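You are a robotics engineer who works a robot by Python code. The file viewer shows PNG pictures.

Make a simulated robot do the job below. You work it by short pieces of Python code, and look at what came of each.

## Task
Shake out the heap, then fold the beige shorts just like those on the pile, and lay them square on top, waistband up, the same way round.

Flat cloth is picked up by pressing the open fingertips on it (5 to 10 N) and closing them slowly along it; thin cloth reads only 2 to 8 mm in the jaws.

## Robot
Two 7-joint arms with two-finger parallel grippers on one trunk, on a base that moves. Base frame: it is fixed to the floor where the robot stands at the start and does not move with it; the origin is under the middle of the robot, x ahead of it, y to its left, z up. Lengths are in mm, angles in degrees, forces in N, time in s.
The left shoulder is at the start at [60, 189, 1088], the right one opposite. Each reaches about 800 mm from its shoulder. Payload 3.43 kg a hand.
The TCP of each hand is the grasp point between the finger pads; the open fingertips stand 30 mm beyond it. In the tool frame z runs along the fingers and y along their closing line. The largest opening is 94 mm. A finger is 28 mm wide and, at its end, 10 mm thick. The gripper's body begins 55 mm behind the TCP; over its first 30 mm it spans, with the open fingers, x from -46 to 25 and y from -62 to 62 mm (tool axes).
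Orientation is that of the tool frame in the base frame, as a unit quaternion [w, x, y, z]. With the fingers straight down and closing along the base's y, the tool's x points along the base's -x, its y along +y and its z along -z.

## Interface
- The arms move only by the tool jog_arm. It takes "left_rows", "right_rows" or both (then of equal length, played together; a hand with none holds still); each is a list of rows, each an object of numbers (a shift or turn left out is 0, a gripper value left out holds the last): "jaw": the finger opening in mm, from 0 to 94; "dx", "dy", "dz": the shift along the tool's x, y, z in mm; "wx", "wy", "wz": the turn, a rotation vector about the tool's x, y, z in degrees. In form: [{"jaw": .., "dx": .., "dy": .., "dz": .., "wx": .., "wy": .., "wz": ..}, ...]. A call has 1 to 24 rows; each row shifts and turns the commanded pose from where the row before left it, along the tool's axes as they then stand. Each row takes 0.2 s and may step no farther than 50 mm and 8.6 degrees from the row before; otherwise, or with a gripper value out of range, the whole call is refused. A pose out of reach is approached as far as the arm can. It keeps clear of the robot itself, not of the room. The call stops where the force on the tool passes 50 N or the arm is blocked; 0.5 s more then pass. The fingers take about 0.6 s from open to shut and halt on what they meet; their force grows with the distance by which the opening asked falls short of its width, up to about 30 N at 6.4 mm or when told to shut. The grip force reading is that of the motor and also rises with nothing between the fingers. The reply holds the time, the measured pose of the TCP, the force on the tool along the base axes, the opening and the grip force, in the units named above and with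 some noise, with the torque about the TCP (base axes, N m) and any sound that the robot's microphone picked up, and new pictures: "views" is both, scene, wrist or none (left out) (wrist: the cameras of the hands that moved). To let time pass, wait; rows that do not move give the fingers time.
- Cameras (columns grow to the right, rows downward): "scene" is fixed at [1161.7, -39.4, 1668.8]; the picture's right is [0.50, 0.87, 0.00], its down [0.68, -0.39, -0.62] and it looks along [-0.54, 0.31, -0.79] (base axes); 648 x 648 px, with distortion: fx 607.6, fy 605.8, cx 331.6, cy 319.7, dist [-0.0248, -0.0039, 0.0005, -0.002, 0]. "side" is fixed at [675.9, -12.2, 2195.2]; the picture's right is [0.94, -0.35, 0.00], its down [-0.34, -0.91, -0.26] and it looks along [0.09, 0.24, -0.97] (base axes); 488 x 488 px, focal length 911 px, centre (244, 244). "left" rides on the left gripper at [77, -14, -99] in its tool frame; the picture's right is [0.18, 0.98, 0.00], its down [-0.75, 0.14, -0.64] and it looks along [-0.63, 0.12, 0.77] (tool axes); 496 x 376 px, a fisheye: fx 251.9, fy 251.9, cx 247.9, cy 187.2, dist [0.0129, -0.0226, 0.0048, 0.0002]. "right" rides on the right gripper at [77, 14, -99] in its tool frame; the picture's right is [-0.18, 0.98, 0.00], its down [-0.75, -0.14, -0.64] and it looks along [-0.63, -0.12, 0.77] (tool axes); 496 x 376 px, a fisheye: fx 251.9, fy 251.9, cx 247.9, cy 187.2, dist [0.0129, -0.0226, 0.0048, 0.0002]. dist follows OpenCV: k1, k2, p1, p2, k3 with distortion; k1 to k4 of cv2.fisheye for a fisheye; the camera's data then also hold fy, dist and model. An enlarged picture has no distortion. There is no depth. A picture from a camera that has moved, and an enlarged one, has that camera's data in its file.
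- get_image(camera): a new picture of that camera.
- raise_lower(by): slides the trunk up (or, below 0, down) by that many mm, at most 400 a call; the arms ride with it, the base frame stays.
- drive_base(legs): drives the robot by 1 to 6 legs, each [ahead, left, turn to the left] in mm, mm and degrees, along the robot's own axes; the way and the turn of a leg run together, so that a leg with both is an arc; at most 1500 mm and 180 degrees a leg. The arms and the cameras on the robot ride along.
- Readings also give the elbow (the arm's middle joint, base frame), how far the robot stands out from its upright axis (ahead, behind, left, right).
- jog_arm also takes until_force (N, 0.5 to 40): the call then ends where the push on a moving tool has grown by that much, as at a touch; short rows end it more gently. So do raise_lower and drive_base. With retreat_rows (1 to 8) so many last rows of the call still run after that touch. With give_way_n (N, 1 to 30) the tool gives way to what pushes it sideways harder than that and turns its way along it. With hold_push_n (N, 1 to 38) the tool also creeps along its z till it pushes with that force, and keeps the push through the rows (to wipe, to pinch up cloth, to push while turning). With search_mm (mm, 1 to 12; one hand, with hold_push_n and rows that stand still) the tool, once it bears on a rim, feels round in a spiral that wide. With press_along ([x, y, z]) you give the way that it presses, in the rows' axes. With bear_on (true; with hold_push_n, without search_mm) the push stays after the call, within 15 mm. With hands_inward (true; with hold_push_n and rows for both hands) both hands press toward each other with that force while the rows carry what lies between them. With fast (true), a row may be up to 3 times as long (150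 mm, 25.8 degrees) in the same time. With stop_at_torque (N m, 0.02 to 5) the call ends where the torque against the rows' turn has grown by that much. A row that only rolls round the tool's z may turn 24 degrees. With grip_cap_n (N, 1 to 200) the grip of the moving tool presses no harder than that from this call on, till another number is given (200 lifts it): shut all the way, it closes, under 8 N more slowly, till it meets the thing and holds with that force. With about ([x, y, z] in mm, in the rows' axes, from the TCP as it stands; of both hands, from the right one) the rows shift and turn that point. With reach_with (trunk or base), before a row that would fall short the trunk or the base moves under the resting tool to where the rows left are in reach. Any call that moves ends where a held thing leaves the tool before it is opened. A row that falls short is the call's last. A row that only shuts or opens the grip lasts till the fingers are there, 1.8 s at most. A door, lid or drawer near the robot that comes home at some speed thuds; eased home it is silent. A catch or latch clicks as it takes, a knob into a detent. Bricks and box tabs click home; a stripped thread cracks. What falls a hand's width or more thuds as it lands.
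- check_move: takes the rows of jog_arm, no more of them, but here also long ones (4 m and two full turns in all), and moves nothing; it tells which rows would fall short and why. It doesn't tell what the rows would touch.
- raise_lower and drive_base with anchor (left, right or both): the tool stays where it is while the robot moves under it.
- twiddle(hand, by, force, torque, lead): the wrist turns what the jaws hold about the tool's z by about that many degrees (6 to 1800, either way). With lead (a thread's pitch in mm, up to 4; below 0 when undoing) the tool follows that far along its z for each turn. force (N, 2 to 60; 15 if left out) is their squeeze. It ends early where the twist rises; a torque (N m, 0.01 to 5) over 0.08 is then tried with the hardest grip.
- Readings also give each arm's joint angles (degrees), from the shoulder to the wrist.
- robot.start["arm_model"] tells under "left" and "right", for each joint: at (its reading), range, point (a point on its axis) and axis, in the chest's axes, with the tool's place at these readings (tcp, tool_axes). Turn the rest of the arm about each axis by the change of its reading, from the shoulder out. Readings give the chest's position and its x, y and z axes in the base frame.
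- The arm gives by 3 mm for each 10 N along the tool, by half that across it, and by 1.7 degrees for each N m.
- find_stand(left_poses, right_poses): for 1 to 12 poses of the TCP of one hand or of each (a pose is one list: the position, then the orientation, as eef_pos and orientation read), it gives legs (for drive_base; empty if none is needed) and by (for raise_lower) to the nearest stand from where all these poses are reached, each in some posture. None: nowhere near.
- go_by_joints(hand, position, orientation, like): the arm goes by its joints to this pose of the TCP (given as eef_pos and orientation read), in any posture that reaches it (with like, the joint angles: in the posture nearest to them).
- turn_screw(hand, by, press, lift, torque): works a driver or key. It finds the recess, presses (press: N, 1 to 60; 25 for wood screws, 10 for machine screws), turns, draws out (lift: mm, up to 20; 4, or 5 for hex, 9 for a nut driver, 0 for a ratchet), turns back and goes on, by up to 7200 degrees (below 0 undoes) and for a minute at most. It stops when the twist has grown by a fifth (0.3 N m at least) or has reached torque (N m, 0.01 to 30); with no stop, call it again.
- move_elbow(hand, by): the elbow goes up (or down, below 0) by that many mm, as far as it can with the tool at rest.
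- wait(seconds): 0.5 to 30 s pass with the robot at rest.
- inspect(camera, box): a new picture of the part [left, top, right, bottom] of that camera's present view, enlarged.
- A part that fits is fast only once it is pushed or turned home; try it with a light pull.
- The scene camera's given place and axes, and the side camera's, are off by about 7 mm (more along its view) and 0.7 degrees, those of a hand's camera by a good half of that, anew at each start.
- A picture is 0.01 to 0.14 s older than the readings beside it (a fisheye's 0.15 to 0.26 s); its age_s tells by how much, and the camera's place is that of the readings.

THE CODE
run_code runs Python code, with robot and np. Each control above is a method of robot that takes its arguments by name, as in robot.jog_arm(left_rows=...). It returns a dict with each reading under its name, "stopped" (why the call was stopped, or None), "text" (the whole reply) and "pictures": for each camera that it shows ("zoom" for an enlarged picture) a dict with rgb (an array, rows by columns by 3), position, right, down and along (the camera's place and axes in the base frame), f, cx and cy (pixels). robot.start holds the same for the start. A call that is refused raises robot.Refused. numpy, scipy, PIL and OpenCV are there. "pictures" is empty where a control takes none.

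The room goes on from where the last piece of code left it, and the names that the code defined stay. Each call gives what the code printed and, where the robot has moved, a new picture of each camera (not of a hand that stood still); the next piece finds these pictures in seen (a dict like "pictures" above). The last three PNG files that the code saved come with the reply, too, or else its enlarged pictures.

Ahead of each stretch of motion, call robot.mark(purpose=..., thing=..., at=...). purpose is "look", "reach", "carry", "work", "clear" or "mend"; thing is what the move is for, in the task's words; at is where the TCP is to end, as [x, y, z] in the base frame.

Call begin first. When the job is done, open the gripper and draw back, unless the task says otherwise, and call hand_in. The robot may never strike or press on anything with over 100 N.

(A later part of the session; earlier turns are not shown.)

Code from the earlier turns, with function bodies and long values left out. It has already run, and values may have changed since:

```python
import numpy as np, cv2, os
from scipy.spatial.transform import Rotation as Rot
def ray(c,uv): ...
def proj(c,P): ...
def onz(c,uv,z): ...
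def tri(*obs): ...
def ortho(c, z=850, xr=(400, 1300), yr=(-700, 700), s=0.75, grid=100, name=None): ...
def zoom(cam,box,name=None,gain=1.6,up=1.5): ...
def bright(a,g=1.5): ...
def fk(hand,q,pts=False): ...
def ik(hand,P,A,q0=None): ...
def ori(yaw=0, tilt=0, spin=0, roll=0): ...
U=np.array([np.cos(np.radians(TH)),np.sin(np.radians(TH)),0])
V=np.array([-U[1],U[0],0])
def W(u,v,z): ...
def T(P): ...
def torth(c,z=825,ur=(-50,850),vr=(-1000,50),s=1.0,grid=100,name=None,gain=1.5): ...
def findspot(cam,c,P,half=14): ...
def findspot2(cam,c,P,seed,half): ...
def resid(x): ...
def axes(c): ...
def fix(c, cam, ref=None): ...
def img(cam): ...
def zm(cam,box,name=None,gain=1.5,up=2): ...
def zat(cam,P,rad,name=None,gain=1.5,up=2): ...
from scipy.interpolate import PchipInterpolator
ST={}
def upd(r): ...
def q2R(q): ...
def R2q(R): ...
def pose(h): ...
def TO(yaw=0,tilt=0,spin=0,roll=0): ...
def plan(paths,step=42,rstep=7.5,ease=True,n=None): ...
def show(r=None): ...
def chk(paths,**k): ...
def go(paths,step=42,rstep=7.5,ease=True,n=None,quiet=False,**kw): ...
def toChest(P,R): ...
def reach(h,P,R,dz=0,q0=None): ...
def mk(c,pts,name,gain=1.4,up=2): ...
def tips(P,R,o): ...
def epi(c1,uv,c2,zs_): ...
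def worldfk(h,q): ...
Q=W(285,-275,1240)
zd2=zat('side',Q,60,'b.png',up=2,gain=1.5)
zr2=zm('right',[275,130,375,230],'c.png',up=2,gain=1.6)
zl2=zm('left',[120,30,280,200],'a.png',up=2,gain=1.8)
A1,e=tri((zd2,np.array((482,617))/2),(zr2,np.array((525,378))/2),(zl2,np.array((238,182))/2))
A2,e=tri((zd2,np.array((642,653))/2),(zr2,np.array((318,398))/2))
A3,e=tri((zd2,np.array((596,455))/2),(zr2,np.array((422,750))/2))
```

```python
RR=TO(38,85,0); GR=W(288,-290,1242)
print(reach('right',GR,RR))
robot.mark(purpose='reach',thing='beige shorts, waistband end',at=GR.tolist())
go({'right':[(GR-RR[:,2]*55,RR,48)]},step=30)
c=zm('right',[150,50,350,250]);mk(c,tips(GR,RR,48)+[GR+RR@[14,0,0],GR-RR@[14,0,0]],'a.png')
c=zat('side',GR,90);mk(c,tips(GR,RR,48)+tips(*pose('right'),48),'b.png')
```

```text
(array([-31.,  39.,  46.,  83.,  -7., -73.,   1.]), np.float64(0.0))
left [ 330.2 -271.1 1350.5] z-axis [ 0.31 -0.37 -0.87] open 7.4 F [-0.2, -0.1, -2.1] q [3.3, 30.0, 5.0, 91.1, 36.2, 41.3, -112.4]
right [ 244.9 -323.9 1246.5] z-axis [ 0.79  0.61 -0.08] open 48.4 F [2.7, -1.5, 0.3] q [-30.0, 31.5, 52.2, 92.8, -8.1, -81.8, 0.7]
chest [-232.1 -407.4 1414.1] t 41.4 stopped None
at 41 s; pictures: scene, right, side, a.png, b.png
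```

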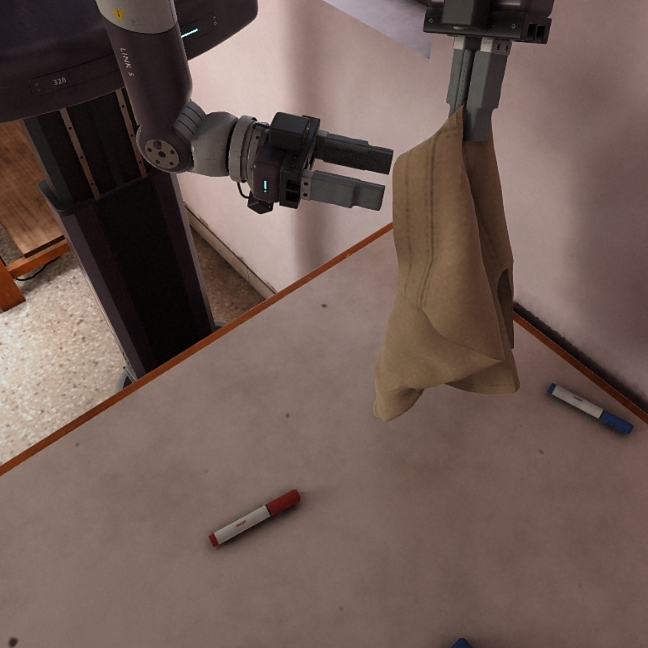

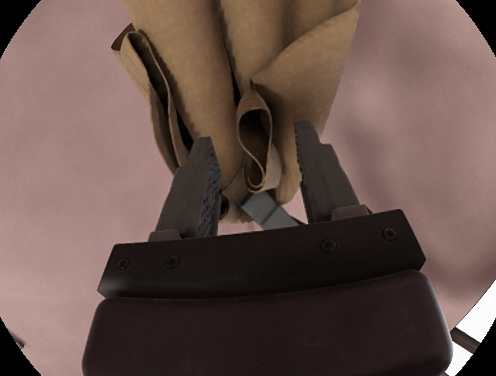

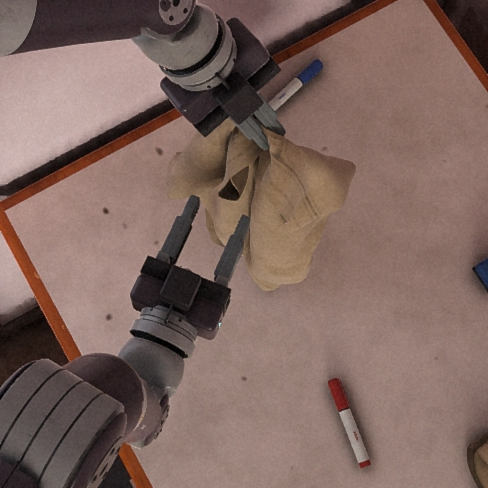

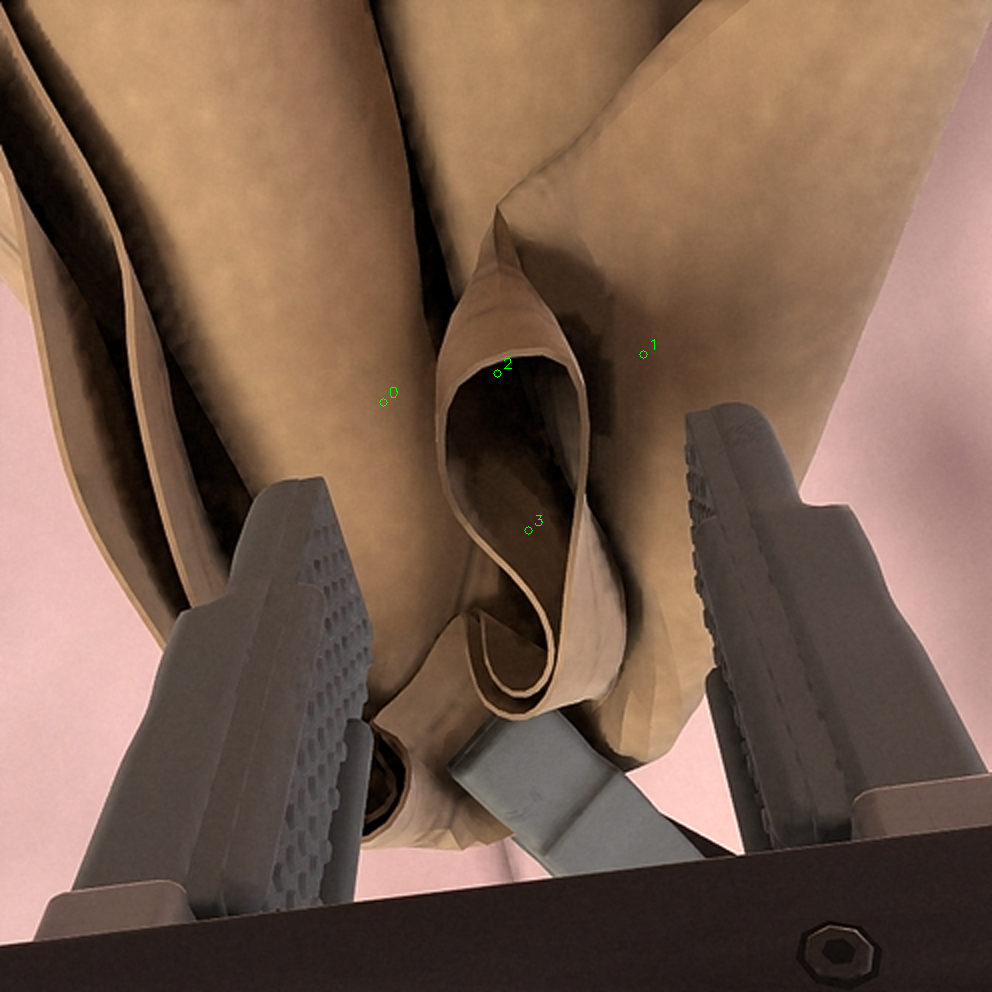

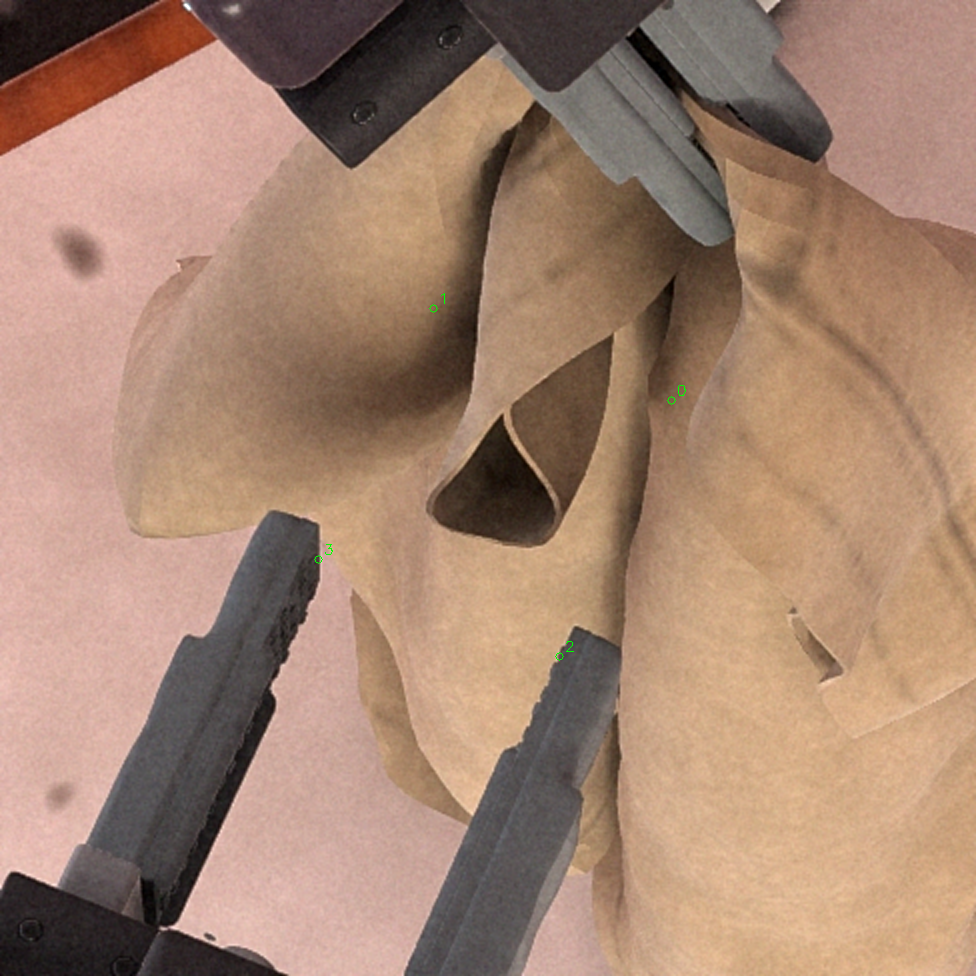

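```python
go({'right':[(GR-RR[:,2]*3,RR,38)]},step=22,quiet=True)
r=upd(robot.jog_arm(right_rows=[{'jaw':18},{'jaw':0},{}]));show()
c=zm('right',[150,50,350,250],'a.png')
c=zat('side',GR,90,'b.png')
```

```text
left [ 330.1 -270.9 1350.5] z-axis [ 0.31 -0.37 -0.87] open 7.4 F [-0.1, 0.0, -2.3] q [3.3, 29.9, 5.0, 91.1, 36.3, 41.3, -112.4]
right [ 285.7 -291.6 1242.5] z-axis [ 0.79  0.61 -0.09] open 6.5 F [2.6, -1.5, 0.2] q [-31.2, 38.0, 46.8, 83.6, -7.3, -73.8, 1.4]
chest [-231.9 -407.3 1414.1] t 44.6 stopped None
at 46 s; pictures: scene, right, side, a.png, b.png
```

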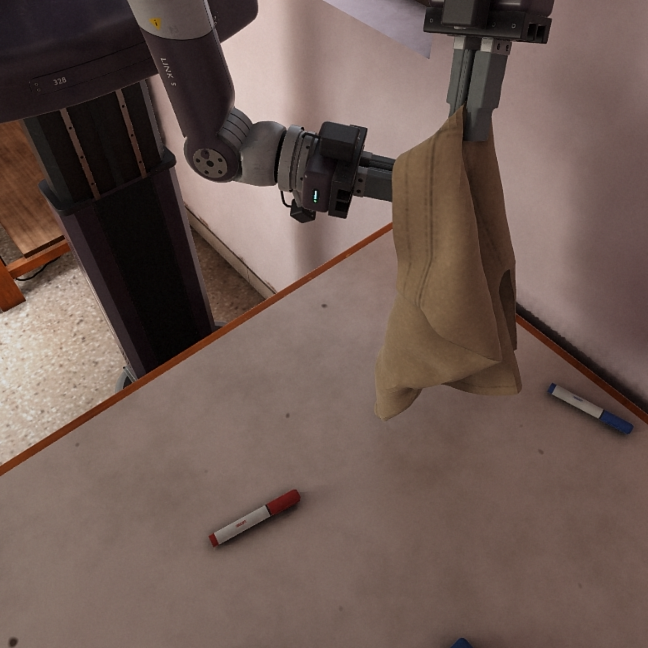

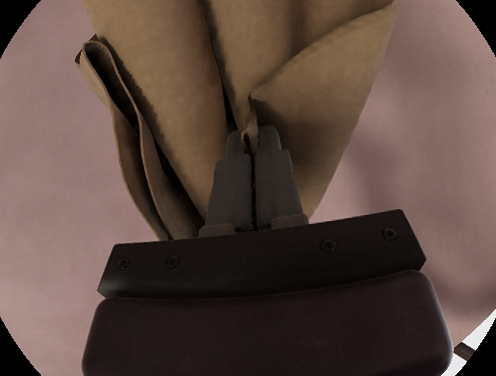

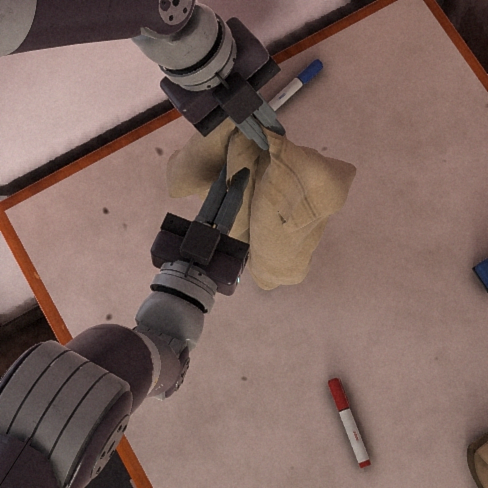

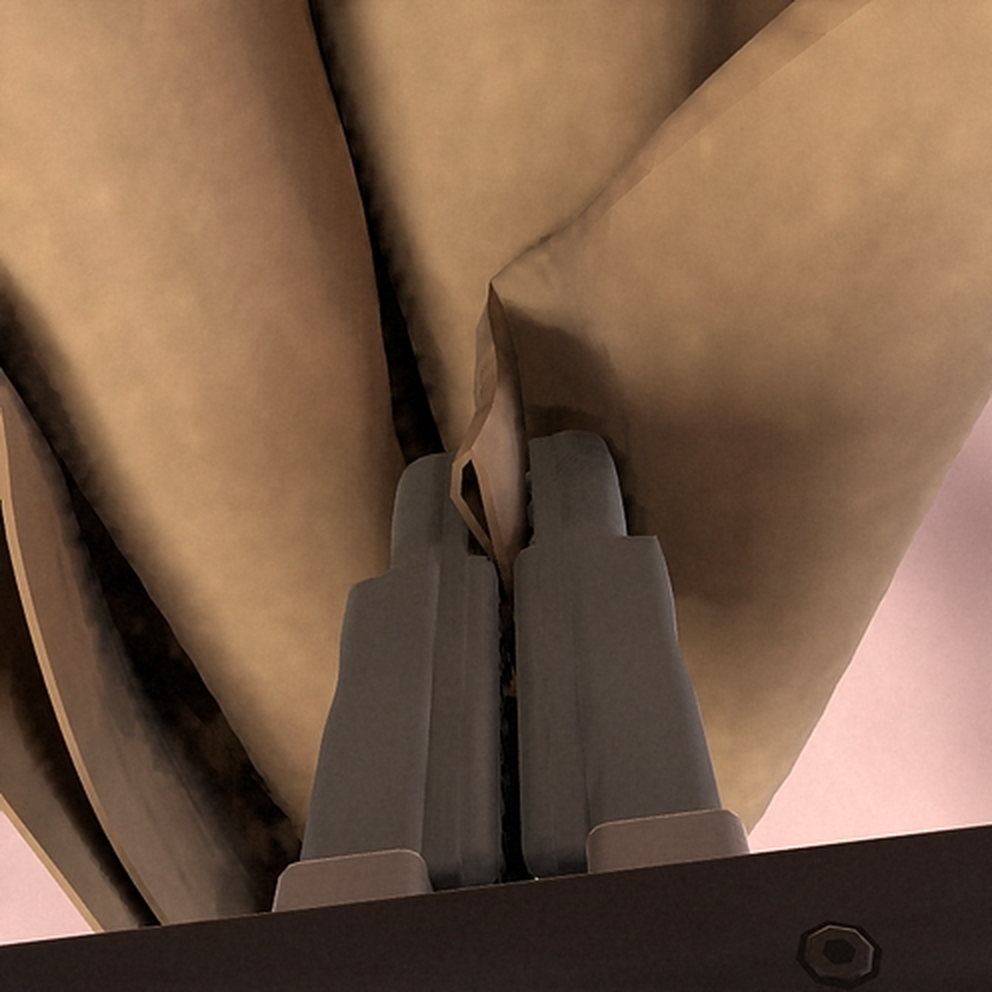

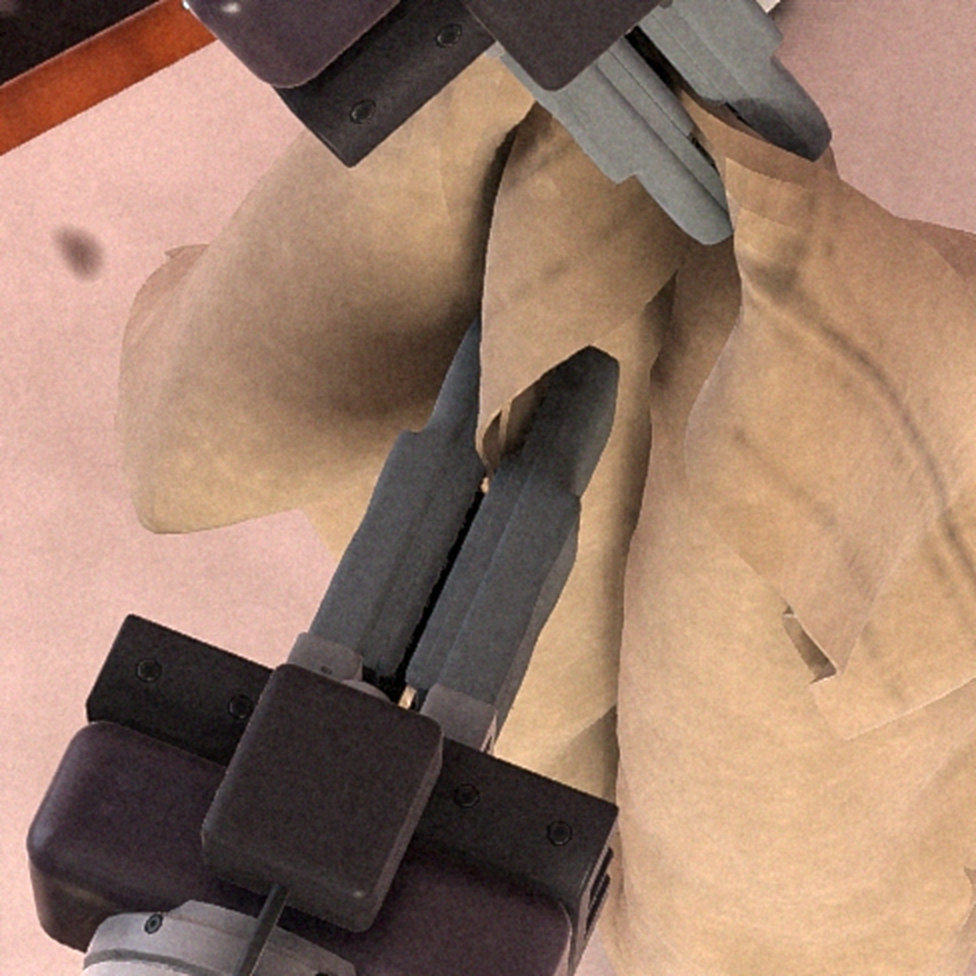

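```python
PR=W(320,-370,1470);RR2=TO(25,32,125)
print(reach('right',PR,RR2,q0=[-25,20,10,90,0,20,-120]))
pL,RLc=pose('left')
pl={'left':[(None,None,45),(W(270,-205,1400),TO(0,20,-60,-12),60),(W(200,-190,1380),TO(0,25,-30,0)),(W(180,-190,1340),TO(0,30,-10,0))],
    'right':[(None,None),(W(288,-300,1250),TO(36,78,10)),(W(305,-340,1350),TO(29,52,65)),(PR,RR2)]}
rows,poses=plan(pl,rstep=8.2);print(len(rows['left']))
r=robot.check_move(**{h+'_rows':v for h,v in rows.items()});print(r['text'])
for h in('left','right'):
    q=ST[h+'_joint angles']
    for p,R in poses[h][::2]:
        q,e=reach(h,p,R,q0=q);print(h,T(p).round(),q,e)
```

```text
(array([ -25.,   23.,    3.,   80.,    0.,   42., -126.]), np.float64(0.0))
19
right hand would fall short: row 13, 16, 17, 18, 19 (row 13: the arm can't take that pose from this posture; short by 5.0 mm and 2.0 degrees; another posture of the arm reaches the last pose; with reach_with the robot looks for a place from which the rows are in reach)
left [ 326. -266. 1355.] [   3.   29.    5.   92.   34.   40. -107.] 0.0
left [ 282. -214. 1395.] [  8.  19.   3. 101.  25.  42. -92.] 0.0
left [ 251. -200. 1399.] [  9.  12.   4. 109.  22.  37. -80.] 0.0
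left [ 228. -195. 1394.] [  9.   7.   5. 115.  19.  32. -70.] 0.0
left [ 211. -192. 1387.] [  8.   4.   6. 120.  14.  26. -58.] 0.0
left [ 200. -190. 1380.] [  6.   2.   7. 124.   7.  22. -41.] 0.0
left [ 192. -189. 1371.] [  7.   1.   8. 127.  10.  18. -40.] 0.0
left [ 185. -189. 1361.] [  7.  -0.  10. 129.  14.  14. -39.] 0.0
left [ 181. -189. 1350.] [  7.  -2.  13. 130.  21.  10. -41.] 0.0
left [ 180. -190. 1340.] [  7.  -4.  20. 128.  29.   7. -44.] 0.0
right [ 286. -292. 1243.] [-31.  37.  46.  84.  -7. -72.  -0.] 0.0
right [ 287. -298. 1248.] [-31.  34.  45.  87.  -6. -66.  -7.] 0.0
right [ 290. -306. 1260.] [-30.  29.  43.  91.  -9. -56. -17.] 0.0
right [ 295. -318. 1286.] [-28.  23.  39.  94. -12. -41. -29.] 0.0
right [ 300. -330. 1319.] [-28.  17.  34.  95. -13. -25. -41.] 0.0
right [ 305. -340. 1351.] [-28.  14.  31.  93.  -6. -10. -61.] 0.0
right [ 309. -349. 1381.] [-26.  31.  -8. 111. -92.  -4.   9.] 0.0
right [ 313. -358. 1413.] [ -25.   31.  -12.  105. -164.  -16.   66.] 0.3
right [ 317. -365. 1445.] [ -22.   30.  -12.   98. -164.  -28.   50.] 20.6
right [ 320. -370. 1470.] [ -20.   30.  -12.   93. -164.  -37.   38.] 39.6
at 50 s; pictures: scene, side
```

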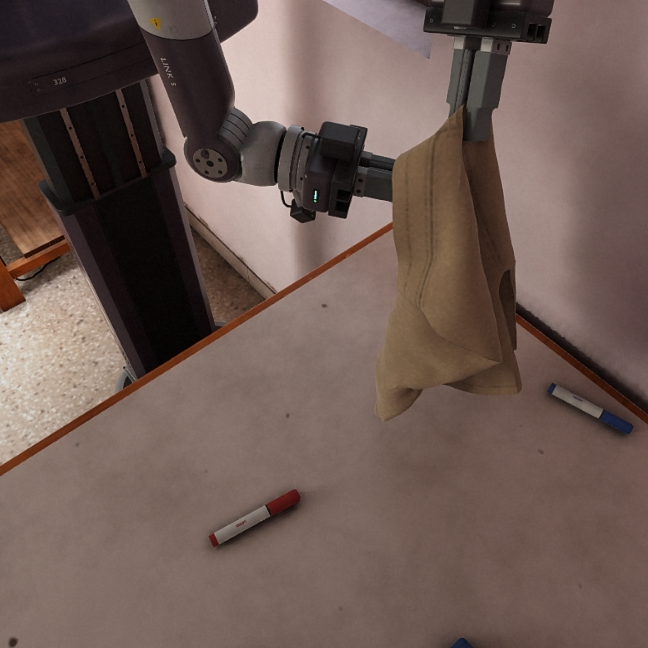

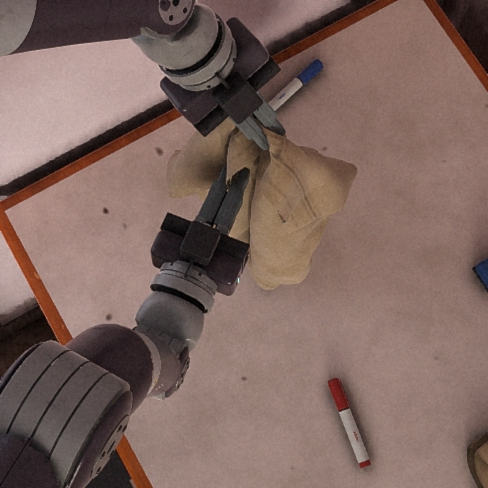

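```python
def shoulder(h): return worldfk(h,ST[h+'_joint angles'])[2][1]
def ayaw(h,P):
    d=np.array(P)-shoulder(h);return np.degrees(np.arctan2(d@V,d@U))
def PO(h,P,tilt,D):
    # in the arm's plane; D = heading of tool -x if the fingers were straight down
    y=ayaw(h,P);return TO(y,tilt,D-y)
def wp(h,uvz,tilt,D,jaw=None):
    P=W(*uvz);return (P,PO(h,P,tilt,D),jaw)
pl={'left':[(None,None,45),(W(270,-205,1400),TO(0,20,-60,-12),60),(W(230,-195,1390),TO(0,22,-40,-4)),wp('left',(215,-190,1380),24,-25),wp('left',(205,-190,1370),25,-10)],
    'right':[(None,None),wp('right',(286,-297,1250),78,40),wp('right',(298,-325,1310),58,75),wp('right',(310,-350,1385),42,115),wp('right',(320,-370,1470),32,150)]}
rows,poses=plan(pl,rstep=8.2);print(len(rows['left']))
r=robot.check_move(**{h+'_rows':v for h,v in rows.items()});print(r['text'])
for h in('right',):
    q=ST[h+'_joint angles']
    for p,R in poses[h][::2]:
        q,e=reach(h,p,R,q0=q);print(h,T(p).round(),q,e)
```

```text
19
right hand would fall short: row 13, 14, 15, 16, 17, 18, 19 (row 13: the arm can't take that pose from this posture; short by 3.0 mm and 2.0 degrees; another posture of the arm reaches the last pose; with reach_with the robot looks for a place from which the rows are in reach)
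right [ 286. -292. 1243.] [-32.  37.  46.  84.  -6. -72.   0.] 0.0
right [ 286. -296. 1248.] [-33.  34.  45.  87.  -1. -66.  -5.] 0.0
right [ 288. -303. 1262.] [-32.  29.  42.  92.  -2. -55. -17.] 0.0
right [ 294. -316. 1288.] [-30.  23.  37.  95.  -3. -40. -31.] 0.0
right [ 299. -327. 1315.] [-30.  19.  32.  96.  -1. -24. -47.] 0.0
right [ 303. -336. 1341.] [-28.  17.  27.  95. -12. -11. -53.] 0.0
right [ 308. -346. 1370.] [ -27.   33.  -11.  112. -122.   -2.   41.] 0.0
right [ 312. -355. 1402.] [ -25.   32.  -12.  107. -164.  -14.   67.] 12.2
right [ 317. -363. 1439.] [ -22.   30.  -12.  100. -164.  -27.   50.] 25.9
right [ 320. -370. 1470.] [ -20.   30.  -12.   93. -164.  -36.   38.] 40.3
at 50 s; pictures: scene, side
```

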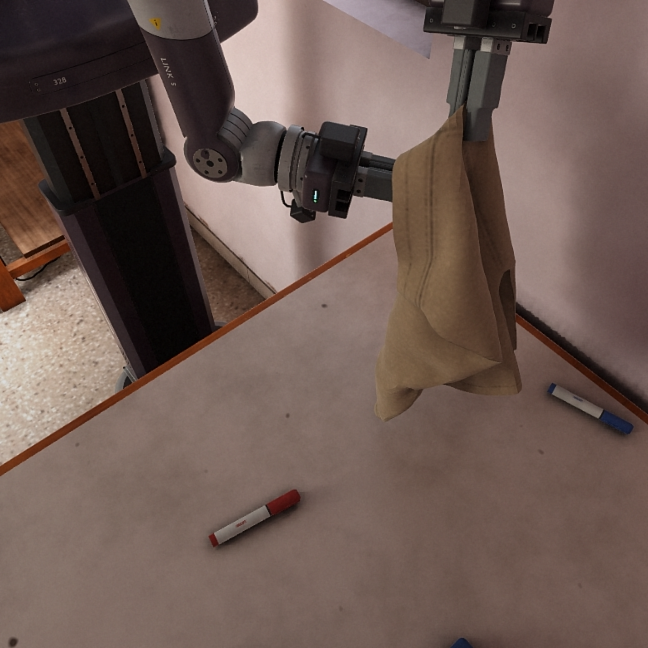

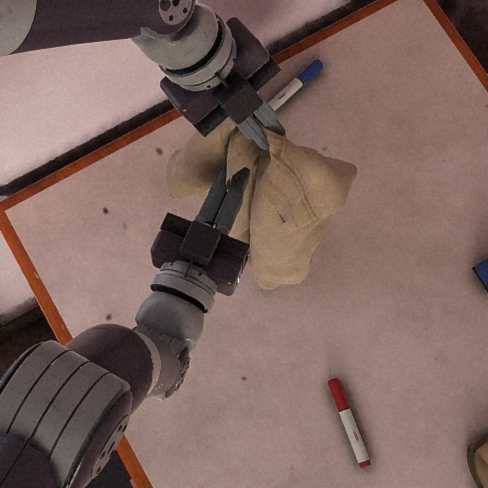

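```python
def rows_from(h,poses,jaws={}):
    p,R=pose(h);rows=[]
    for i,(p2,R2) in enumerate(poses):
        d=R.T@(p2-p);w_=np.degrees(Rot.from_matrix(R.T@R2).as_rotvec())
        row=dict(zip(('dx','dy','dz','wx','wy','wz'),[round(float(a),3) for a in np.r_[d,w_]]))
        if i in jaws: row['jaw']=float(jaws[i])
        rows.append(row);p,R=p2,R2
    return rows
def maxstep(rows): return round(max(np.linalg.norm([r.get(k,0) for k in('dx','dy','dz')]) for r in rows),1),round(max(np.linalg.norm([r.get(k,0) for k in('wx','wy','wz')]) for r in rows),1)
def inplane(h,keys,idx,N):
    f=PchipInterpolator(idx,np.array(keys,float));out=[]
    for i in range(1,N+1):
        k=f(min(i,idx[-1]));P=W(*k[:3]);out.append((P,PO(h,P,k[3],k[4])))
    return out
N=21
pr=inplane('right',[(285.7,-291.6,1242.5,85,36),(285.7,-291.6,1242.5,85,36),(286,-297,1252,77,42),(298,-325,1315,56,78),(310,-350,1395,41,117),(320,-370,1470,32,150)],[0,1,4,10,16,21],N)
rr=rows_from('right',pr);print(maxstep(rr))
rl,_=plan({'left':[(None,None,45),(W(270,-205,1400),TO(0,20,-60,-12),60),wp('left',(205,-190,1370),25,-10)]},rstep=8.2)
rl=rl['left']+[{}]*(N-len(rl['left']))
r=robot.check_move(left_rows=rl,right_rows=rr);print(r['text'])
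q=ST['right_joint angles']
for p,R in pr[::2]:
    q,e=reach('right',p,R,q0=q);print(T(p).round(),q,e)
```

```text
(np.float64(16.2), np.float64(8.2))
every row is in reach
[ 286. -292. 1242.] [-34.  38.  47.  84.  -0. -74.  -2.] 0.0
[ 286. -294. 1247.] [-34.  35.  45.  87.  -0. -67.  -6.] 0.0
[ 287. -300. 1258.] [-33.  30.  43.  91.  -0. -58. -13.] 0.0
[ 291. -310. 1278.] [-32.  25.  39.  94.   0. -44. -26.] 0.0
[ 296. -320. 1303.] [-31.  20.  34.  96.   0. -30. -41.] 0.0
[ 300. -329. 1327.] [-30.  18.  30.  96.   0. -16. -55.] 0.0
[ 304. -338. 1353.] [-29.  17.  25.  94.   0.  -4. -69.] 0.0
[ 308. -346. 1381.] [-28.  17.  21.  91.  -0.   8. -83.] 0.0
[ 312. -354. 1409.] [-27.  17.  17.  87.  -0.  20. -97.] 0.0
[ 316. -362. 1439.] [ -26.   18.   13.   82.   -0.   31. -111.] 0.0
[ 320. -370. 1470.] [ -25.   21.    9.   76.   -0.   42. -125.] 0.0
at 50 s; pictures: scene, side
```

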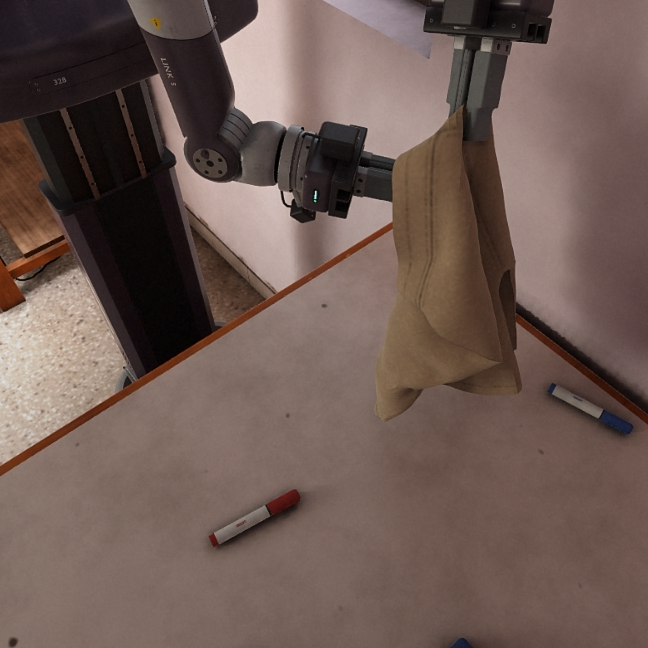

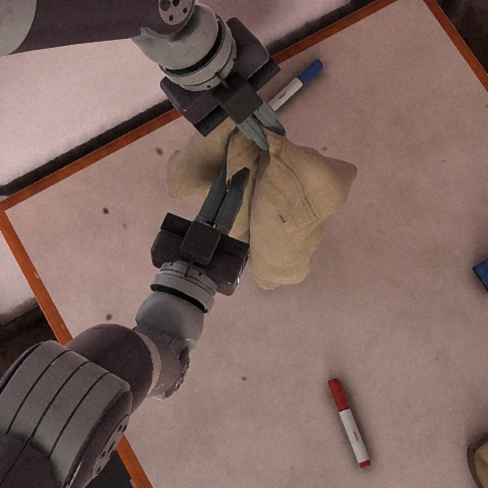

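```python
robot.mark(purpose='work',thing='beige shorts: let them hang out from the waistband end',at=W(320,-370,1470).tolist())
r=upd(robot.jog_arm(left_rows=rl,right_rows=rr));show()
```

```text
left [ 204.9 -191.2 1369.2] z-axis [ 0.43  0.03 -0.9 ] open 60.5 F [0.1, -0.1, 0.4] q [4.5, 3.4, 7.8, 123.7, 0.4, 19.6, -14.7]
right [ 320.5 -369.4 1470.6] z-axis [ 0.48  0.22 -0.85] open 5.9 F [1.1, -0.5, -2.3] q [-25.0, 21.6, 7.1, 76.8, -0.6, 42.7, -124.8]
chest [-232.7 -407.7 1414.1] t 54.6 stopped None
at 55 s; pictures: scene, right, left, side
```

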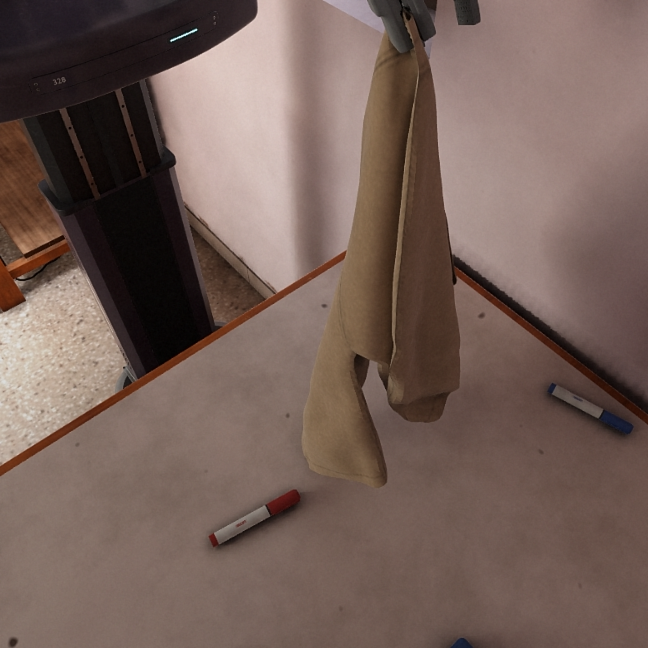

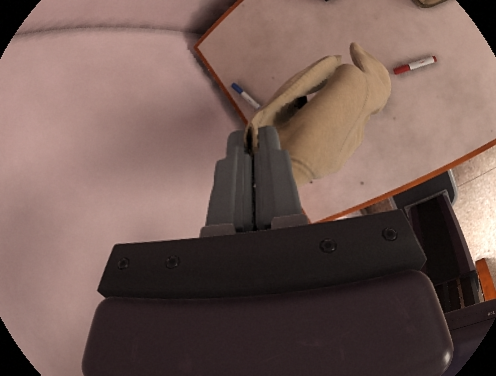

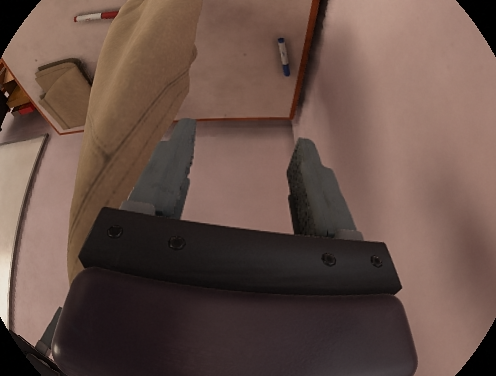

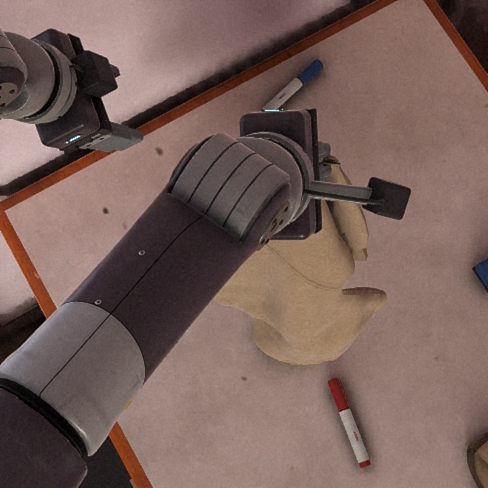

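```python
zs2=zm('scene',[290,180,520,500],'a.png',up=1.6,gain=1.9)
zl2=zm('left',[60,0,260,220],'b.png',up=2,gain=1.5)
zr2=zm('right',[240,20,410,190],'c.png',up=2,gain=1.5)
```

```text
at 61 s; pictures: a.png, b.png, c.png
```

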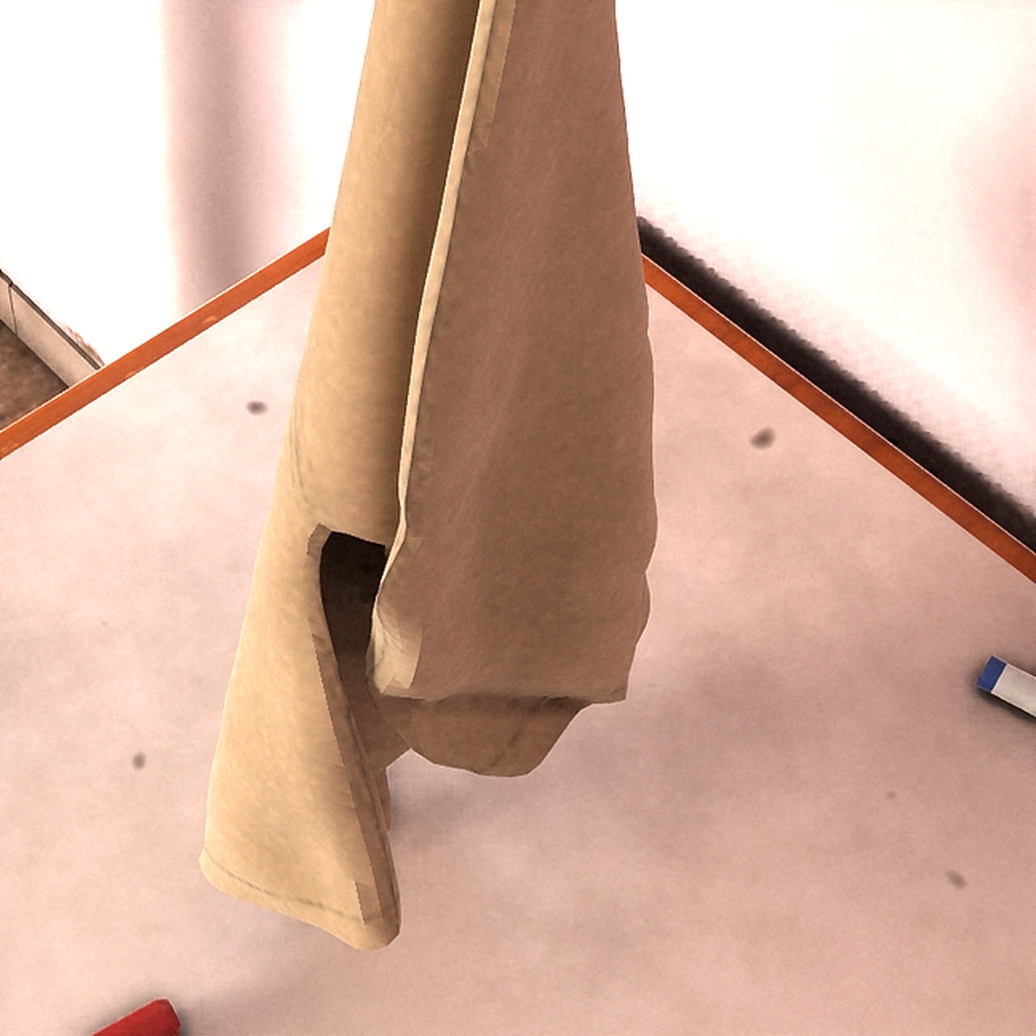

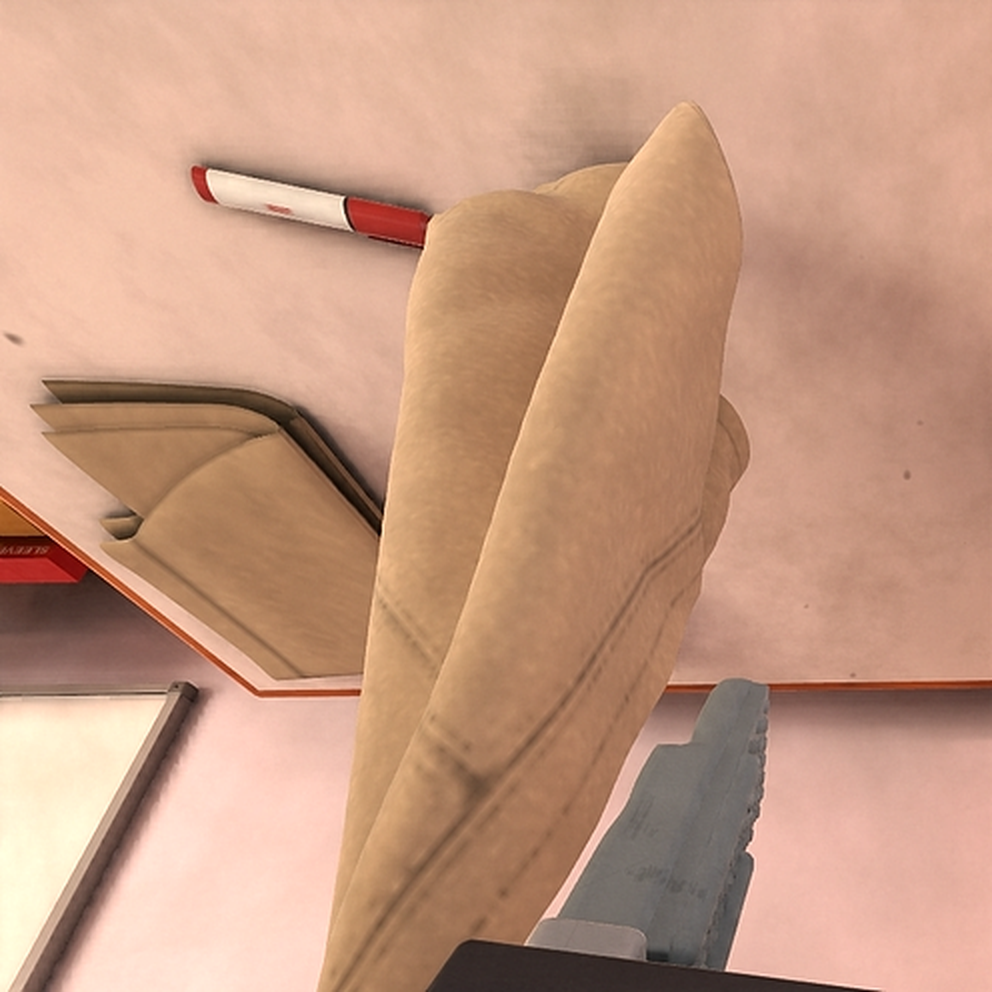

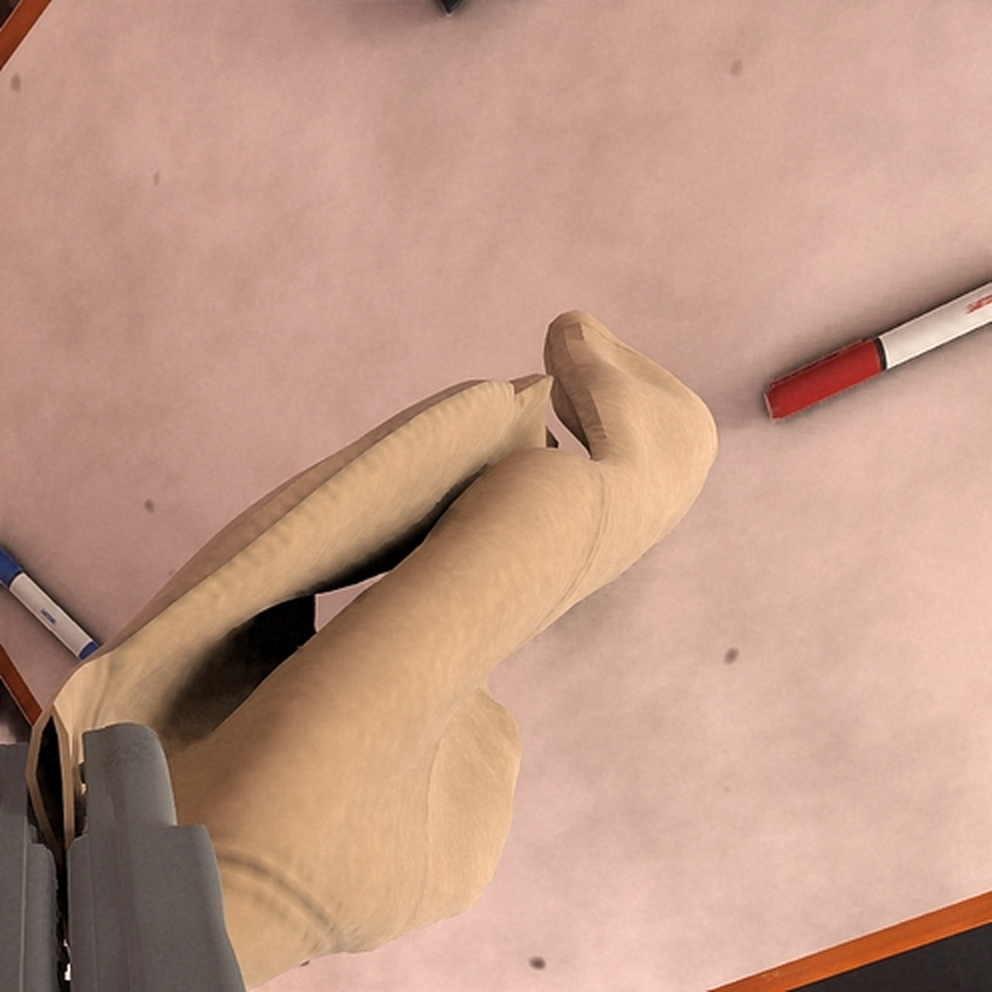

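```python
def gen(h,keys,idx,N):
    # keys: u,v,z,tilt,delta(yaw off the arm's plane),spin
    f=PchipInterpolator(idx,np.array(keys,float));out=[]
    for i in range(1,N+1):
        k=f(min(i,idx[-1]));P=W(*k[:3]);out.append((P,TO(ayaw(h,P)+k[4],k[3],k[5])))
    return out
def cur(h):
    p,R=pose(h);z=R[:,2];y=np.degrees(np.arctan2(z@V,z@U));t=np.degrees(np.arccos(-z[2]))
    M=TO(y,t,0).T@R;sp=-np.degrees(np.arctan2(M[1,0],M[0,0]))
    return tuple(T(p))+(t,y-ayaw(h,p),sp)
def trace(h,poses,every=2):
    q=ST[h+'_joint angles']
    for i,(p,R) in enumerate(poses):
        q,e=reach(h,p,R,q0=q)
        if i%every==0 or i==len(poses)-1: print(h,i,T(p).round(),q,e,'wrist',T(p-R[:,2]*205).round())
print(np.round(cur('left'),1),np.round(cur('right'),1))
N=18
pL=gen('left',[cur('left'),(205,-195,1290,47,0,-5),(200,-215,1200,68,-14,0),(190,-265,1115,82,-45,0)],[0,5,11,18],N)
pR=gen('right',[cur('right'),(265,-410,1470,30,0,160)],[0,8],N)
rl=rows_from('left',pL);rr=rows_from('right',pR);print(maxstep(rl),maxstep(rr))
print(robot.check_move(left_rows=rl,right_rows=rr)['text']);trace('left',pL);trace('right',pR,9)
```

```text
[ 2.0490e+02 -1.9120e+02  1.3692e+03  2.5300e+01 -3.0000e-01 -1.4000e+01] [ 3.2050e+02 -3.6940e+02  1.4706e+03  3.1900e+01 -6.0000e-01  1.2590e+02]
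(np.float64(16.2), np.float64(7.0)) (np.float64(8.6), np.float64(4.2))
every row is in reach
left 0 [ 205. -191. 1353.] [  4.   3.  11. 127.   1.   9. -13.] 0.0 wrist [ 103. -199. 1531.]
left 2 [ 205. -193. 1321.] [  4.   4.  17. 133.  -0. -13.  -8.] 0.0 wrist [  77. -202. 1481.]
left 4 [ 205. -195. 1290.] [  4.   7.  26. 134.  -0. -34.  -5.] 0.0 wrist [  55. -205. 1430.]
left 6 [ 204. -199. 1259.] [  5.  13.  36. 132.  -4. -55.  -3.] 0.0 wrist [  37. -202. 1377.]
left 8 [ 202. -206. 1228.] [  9.  21.  44. 126. -14. -73.  -4.] 0.0 wrist [  22. -189. 1325.]
left 10 [ 200. -215. 1200.] [ 15.  30.  49. 118. -26. -84.  -8.] 0.0 wrist [  15. -171. 1277.]
left 12 [ 198. -226. 1174.] [ 20.  39.  52. 109. -39. -88. -13.] 0.0 wrist [  16. -153. 1234.]
left 14 [ 195. -240. 1149.] [ 24.  48.  51.  99. -54. -87. -15.] 0.0 wrist [  27. -132. 1194.]
left 16 [ 192. -256. 1126.] [ 26.  56.  48.  89. -69. -85. -13.] 0.0 wrist [  49. -112. 1159.]
left 17 [ 190. -265. 1115.] [ 26.  60.  46.  85. -77. -84. -10.] 0.0 wrist [  65. -105. 1144.]
right 0 [ 314. -374. 1471.] [ -25.   20.    8.   79.   -1.   42. -129.] 0.0 wrist [ 215. -418. 1645.]
right 9 [ 265. -410. 1470.] [ -23.    9.   10.   91.   -0.   39. -160.] 0.0 wrist [ 171. -450. 1648.]
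right 17 [ 265. -410. 1470.] [ -23.    9.   10.   91.   -0.   39. -160.] 0.0 wrist [ 171. -450. 1648.]
at 63 s; pictures: scene, side
```

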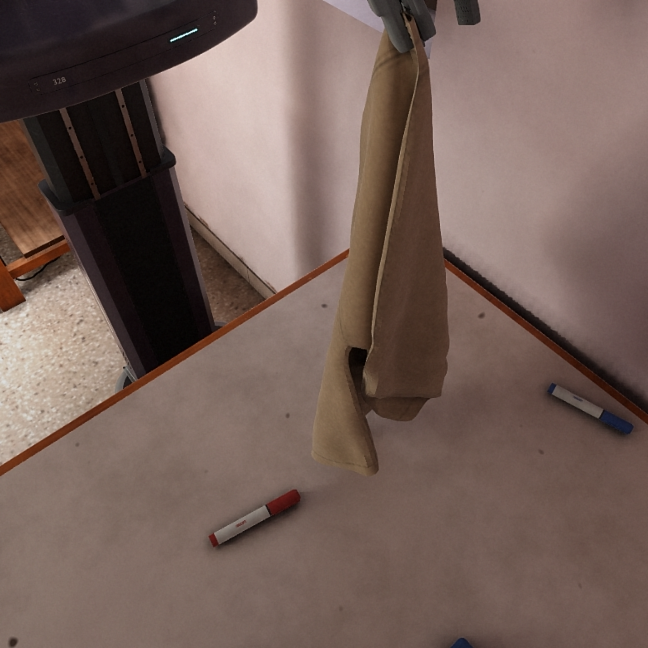

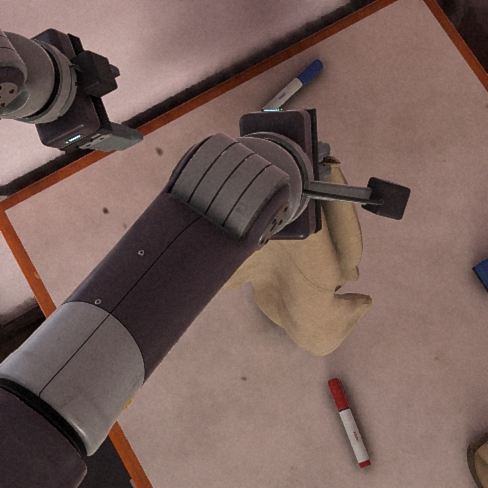

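```python
def smooth(h,a,b,n,N):
    out=[]
    for i in range(1,N+1):
        s_=min(1,i/n);s_=s_*s_*(3-2*s_);k=np.array(a)*(1-s_)+np.array(b)*s_;P=W(*k[:3]);out.append((P,TO(ayaw(h,P)+k[4],k[3],k[5])))
    return out
pR=smooth('right',cur('right'),(265,-410,1470,30,0,160),14,N);rr=rows_from('right',pR)
robot.mark(purpose='reach',thing='beige shorts, other end of the waistband',at=pL[-1][0].tolist())
r=upd(robot.jog_arm(left_rows=rl,right_rows=rr));show()
```

```text
left [ 190.1 -265.  1115.1] z-axis [ 0.61 -0.78 -0.14] open 60.5 F [-0.3, -0.1, 0.5] q [25.8, 59.0, 47.9, 83.4, -76.5, -84.3, -10.2]
right [ 265.4 -410.2 1469.9] z-axis [ 0.46  0.2  -0.87] open 5.9 F [1.5, -0.4, -2.3] q [-23.0, 8.3, 10.7, 91.4, 0.7, 39.4, -160.9]
chest [-232.4 -407.2 1414.1] t 67.3 stopped None
at 67 s; pictures: scene, right, left, side
```

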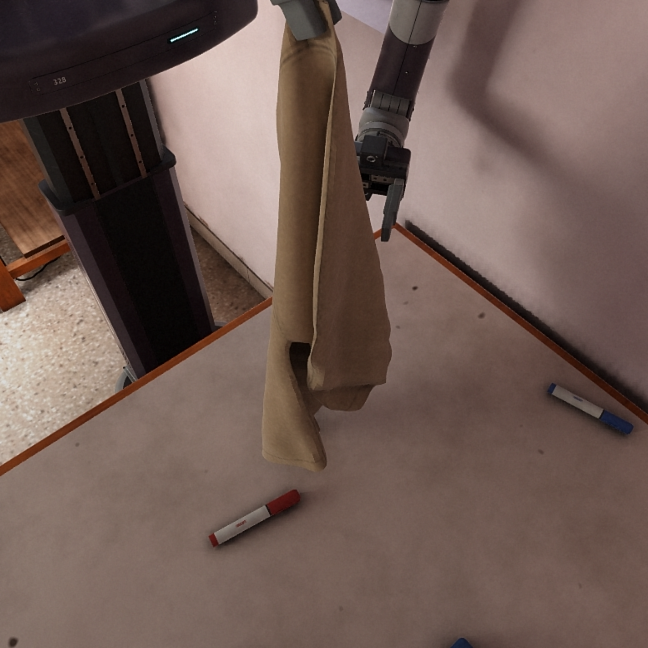

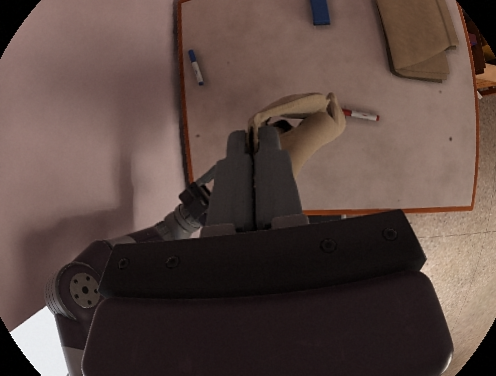

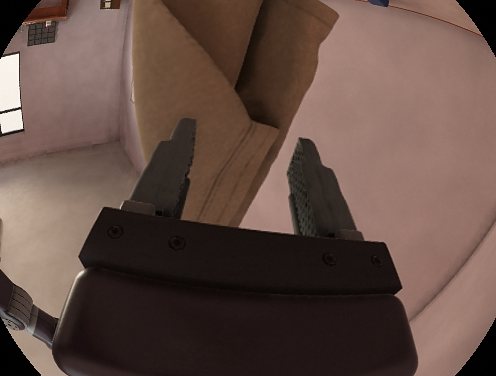

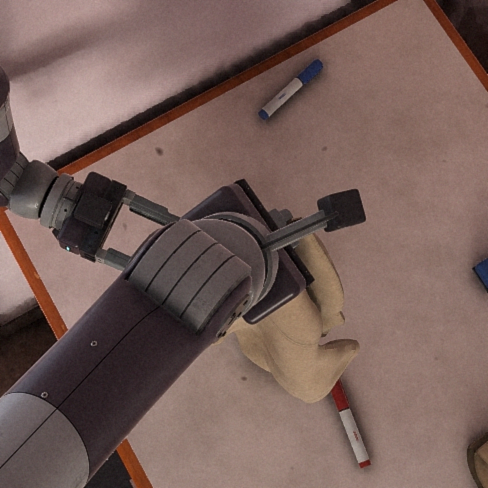

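```python
Q=W(270,-360,1110)
zs2=zat('scene',Q,160,'a.png',up=1.5,gain=1.8)
zd2=zat('side',Q,140,'b.png',up=2,gain=1.5)
zl2=zm('left',[130,10,370,250],'c.png',up=2,gain=1.5)
```

```text
at 74 s; pictures: a.png, b.png, c.png
```

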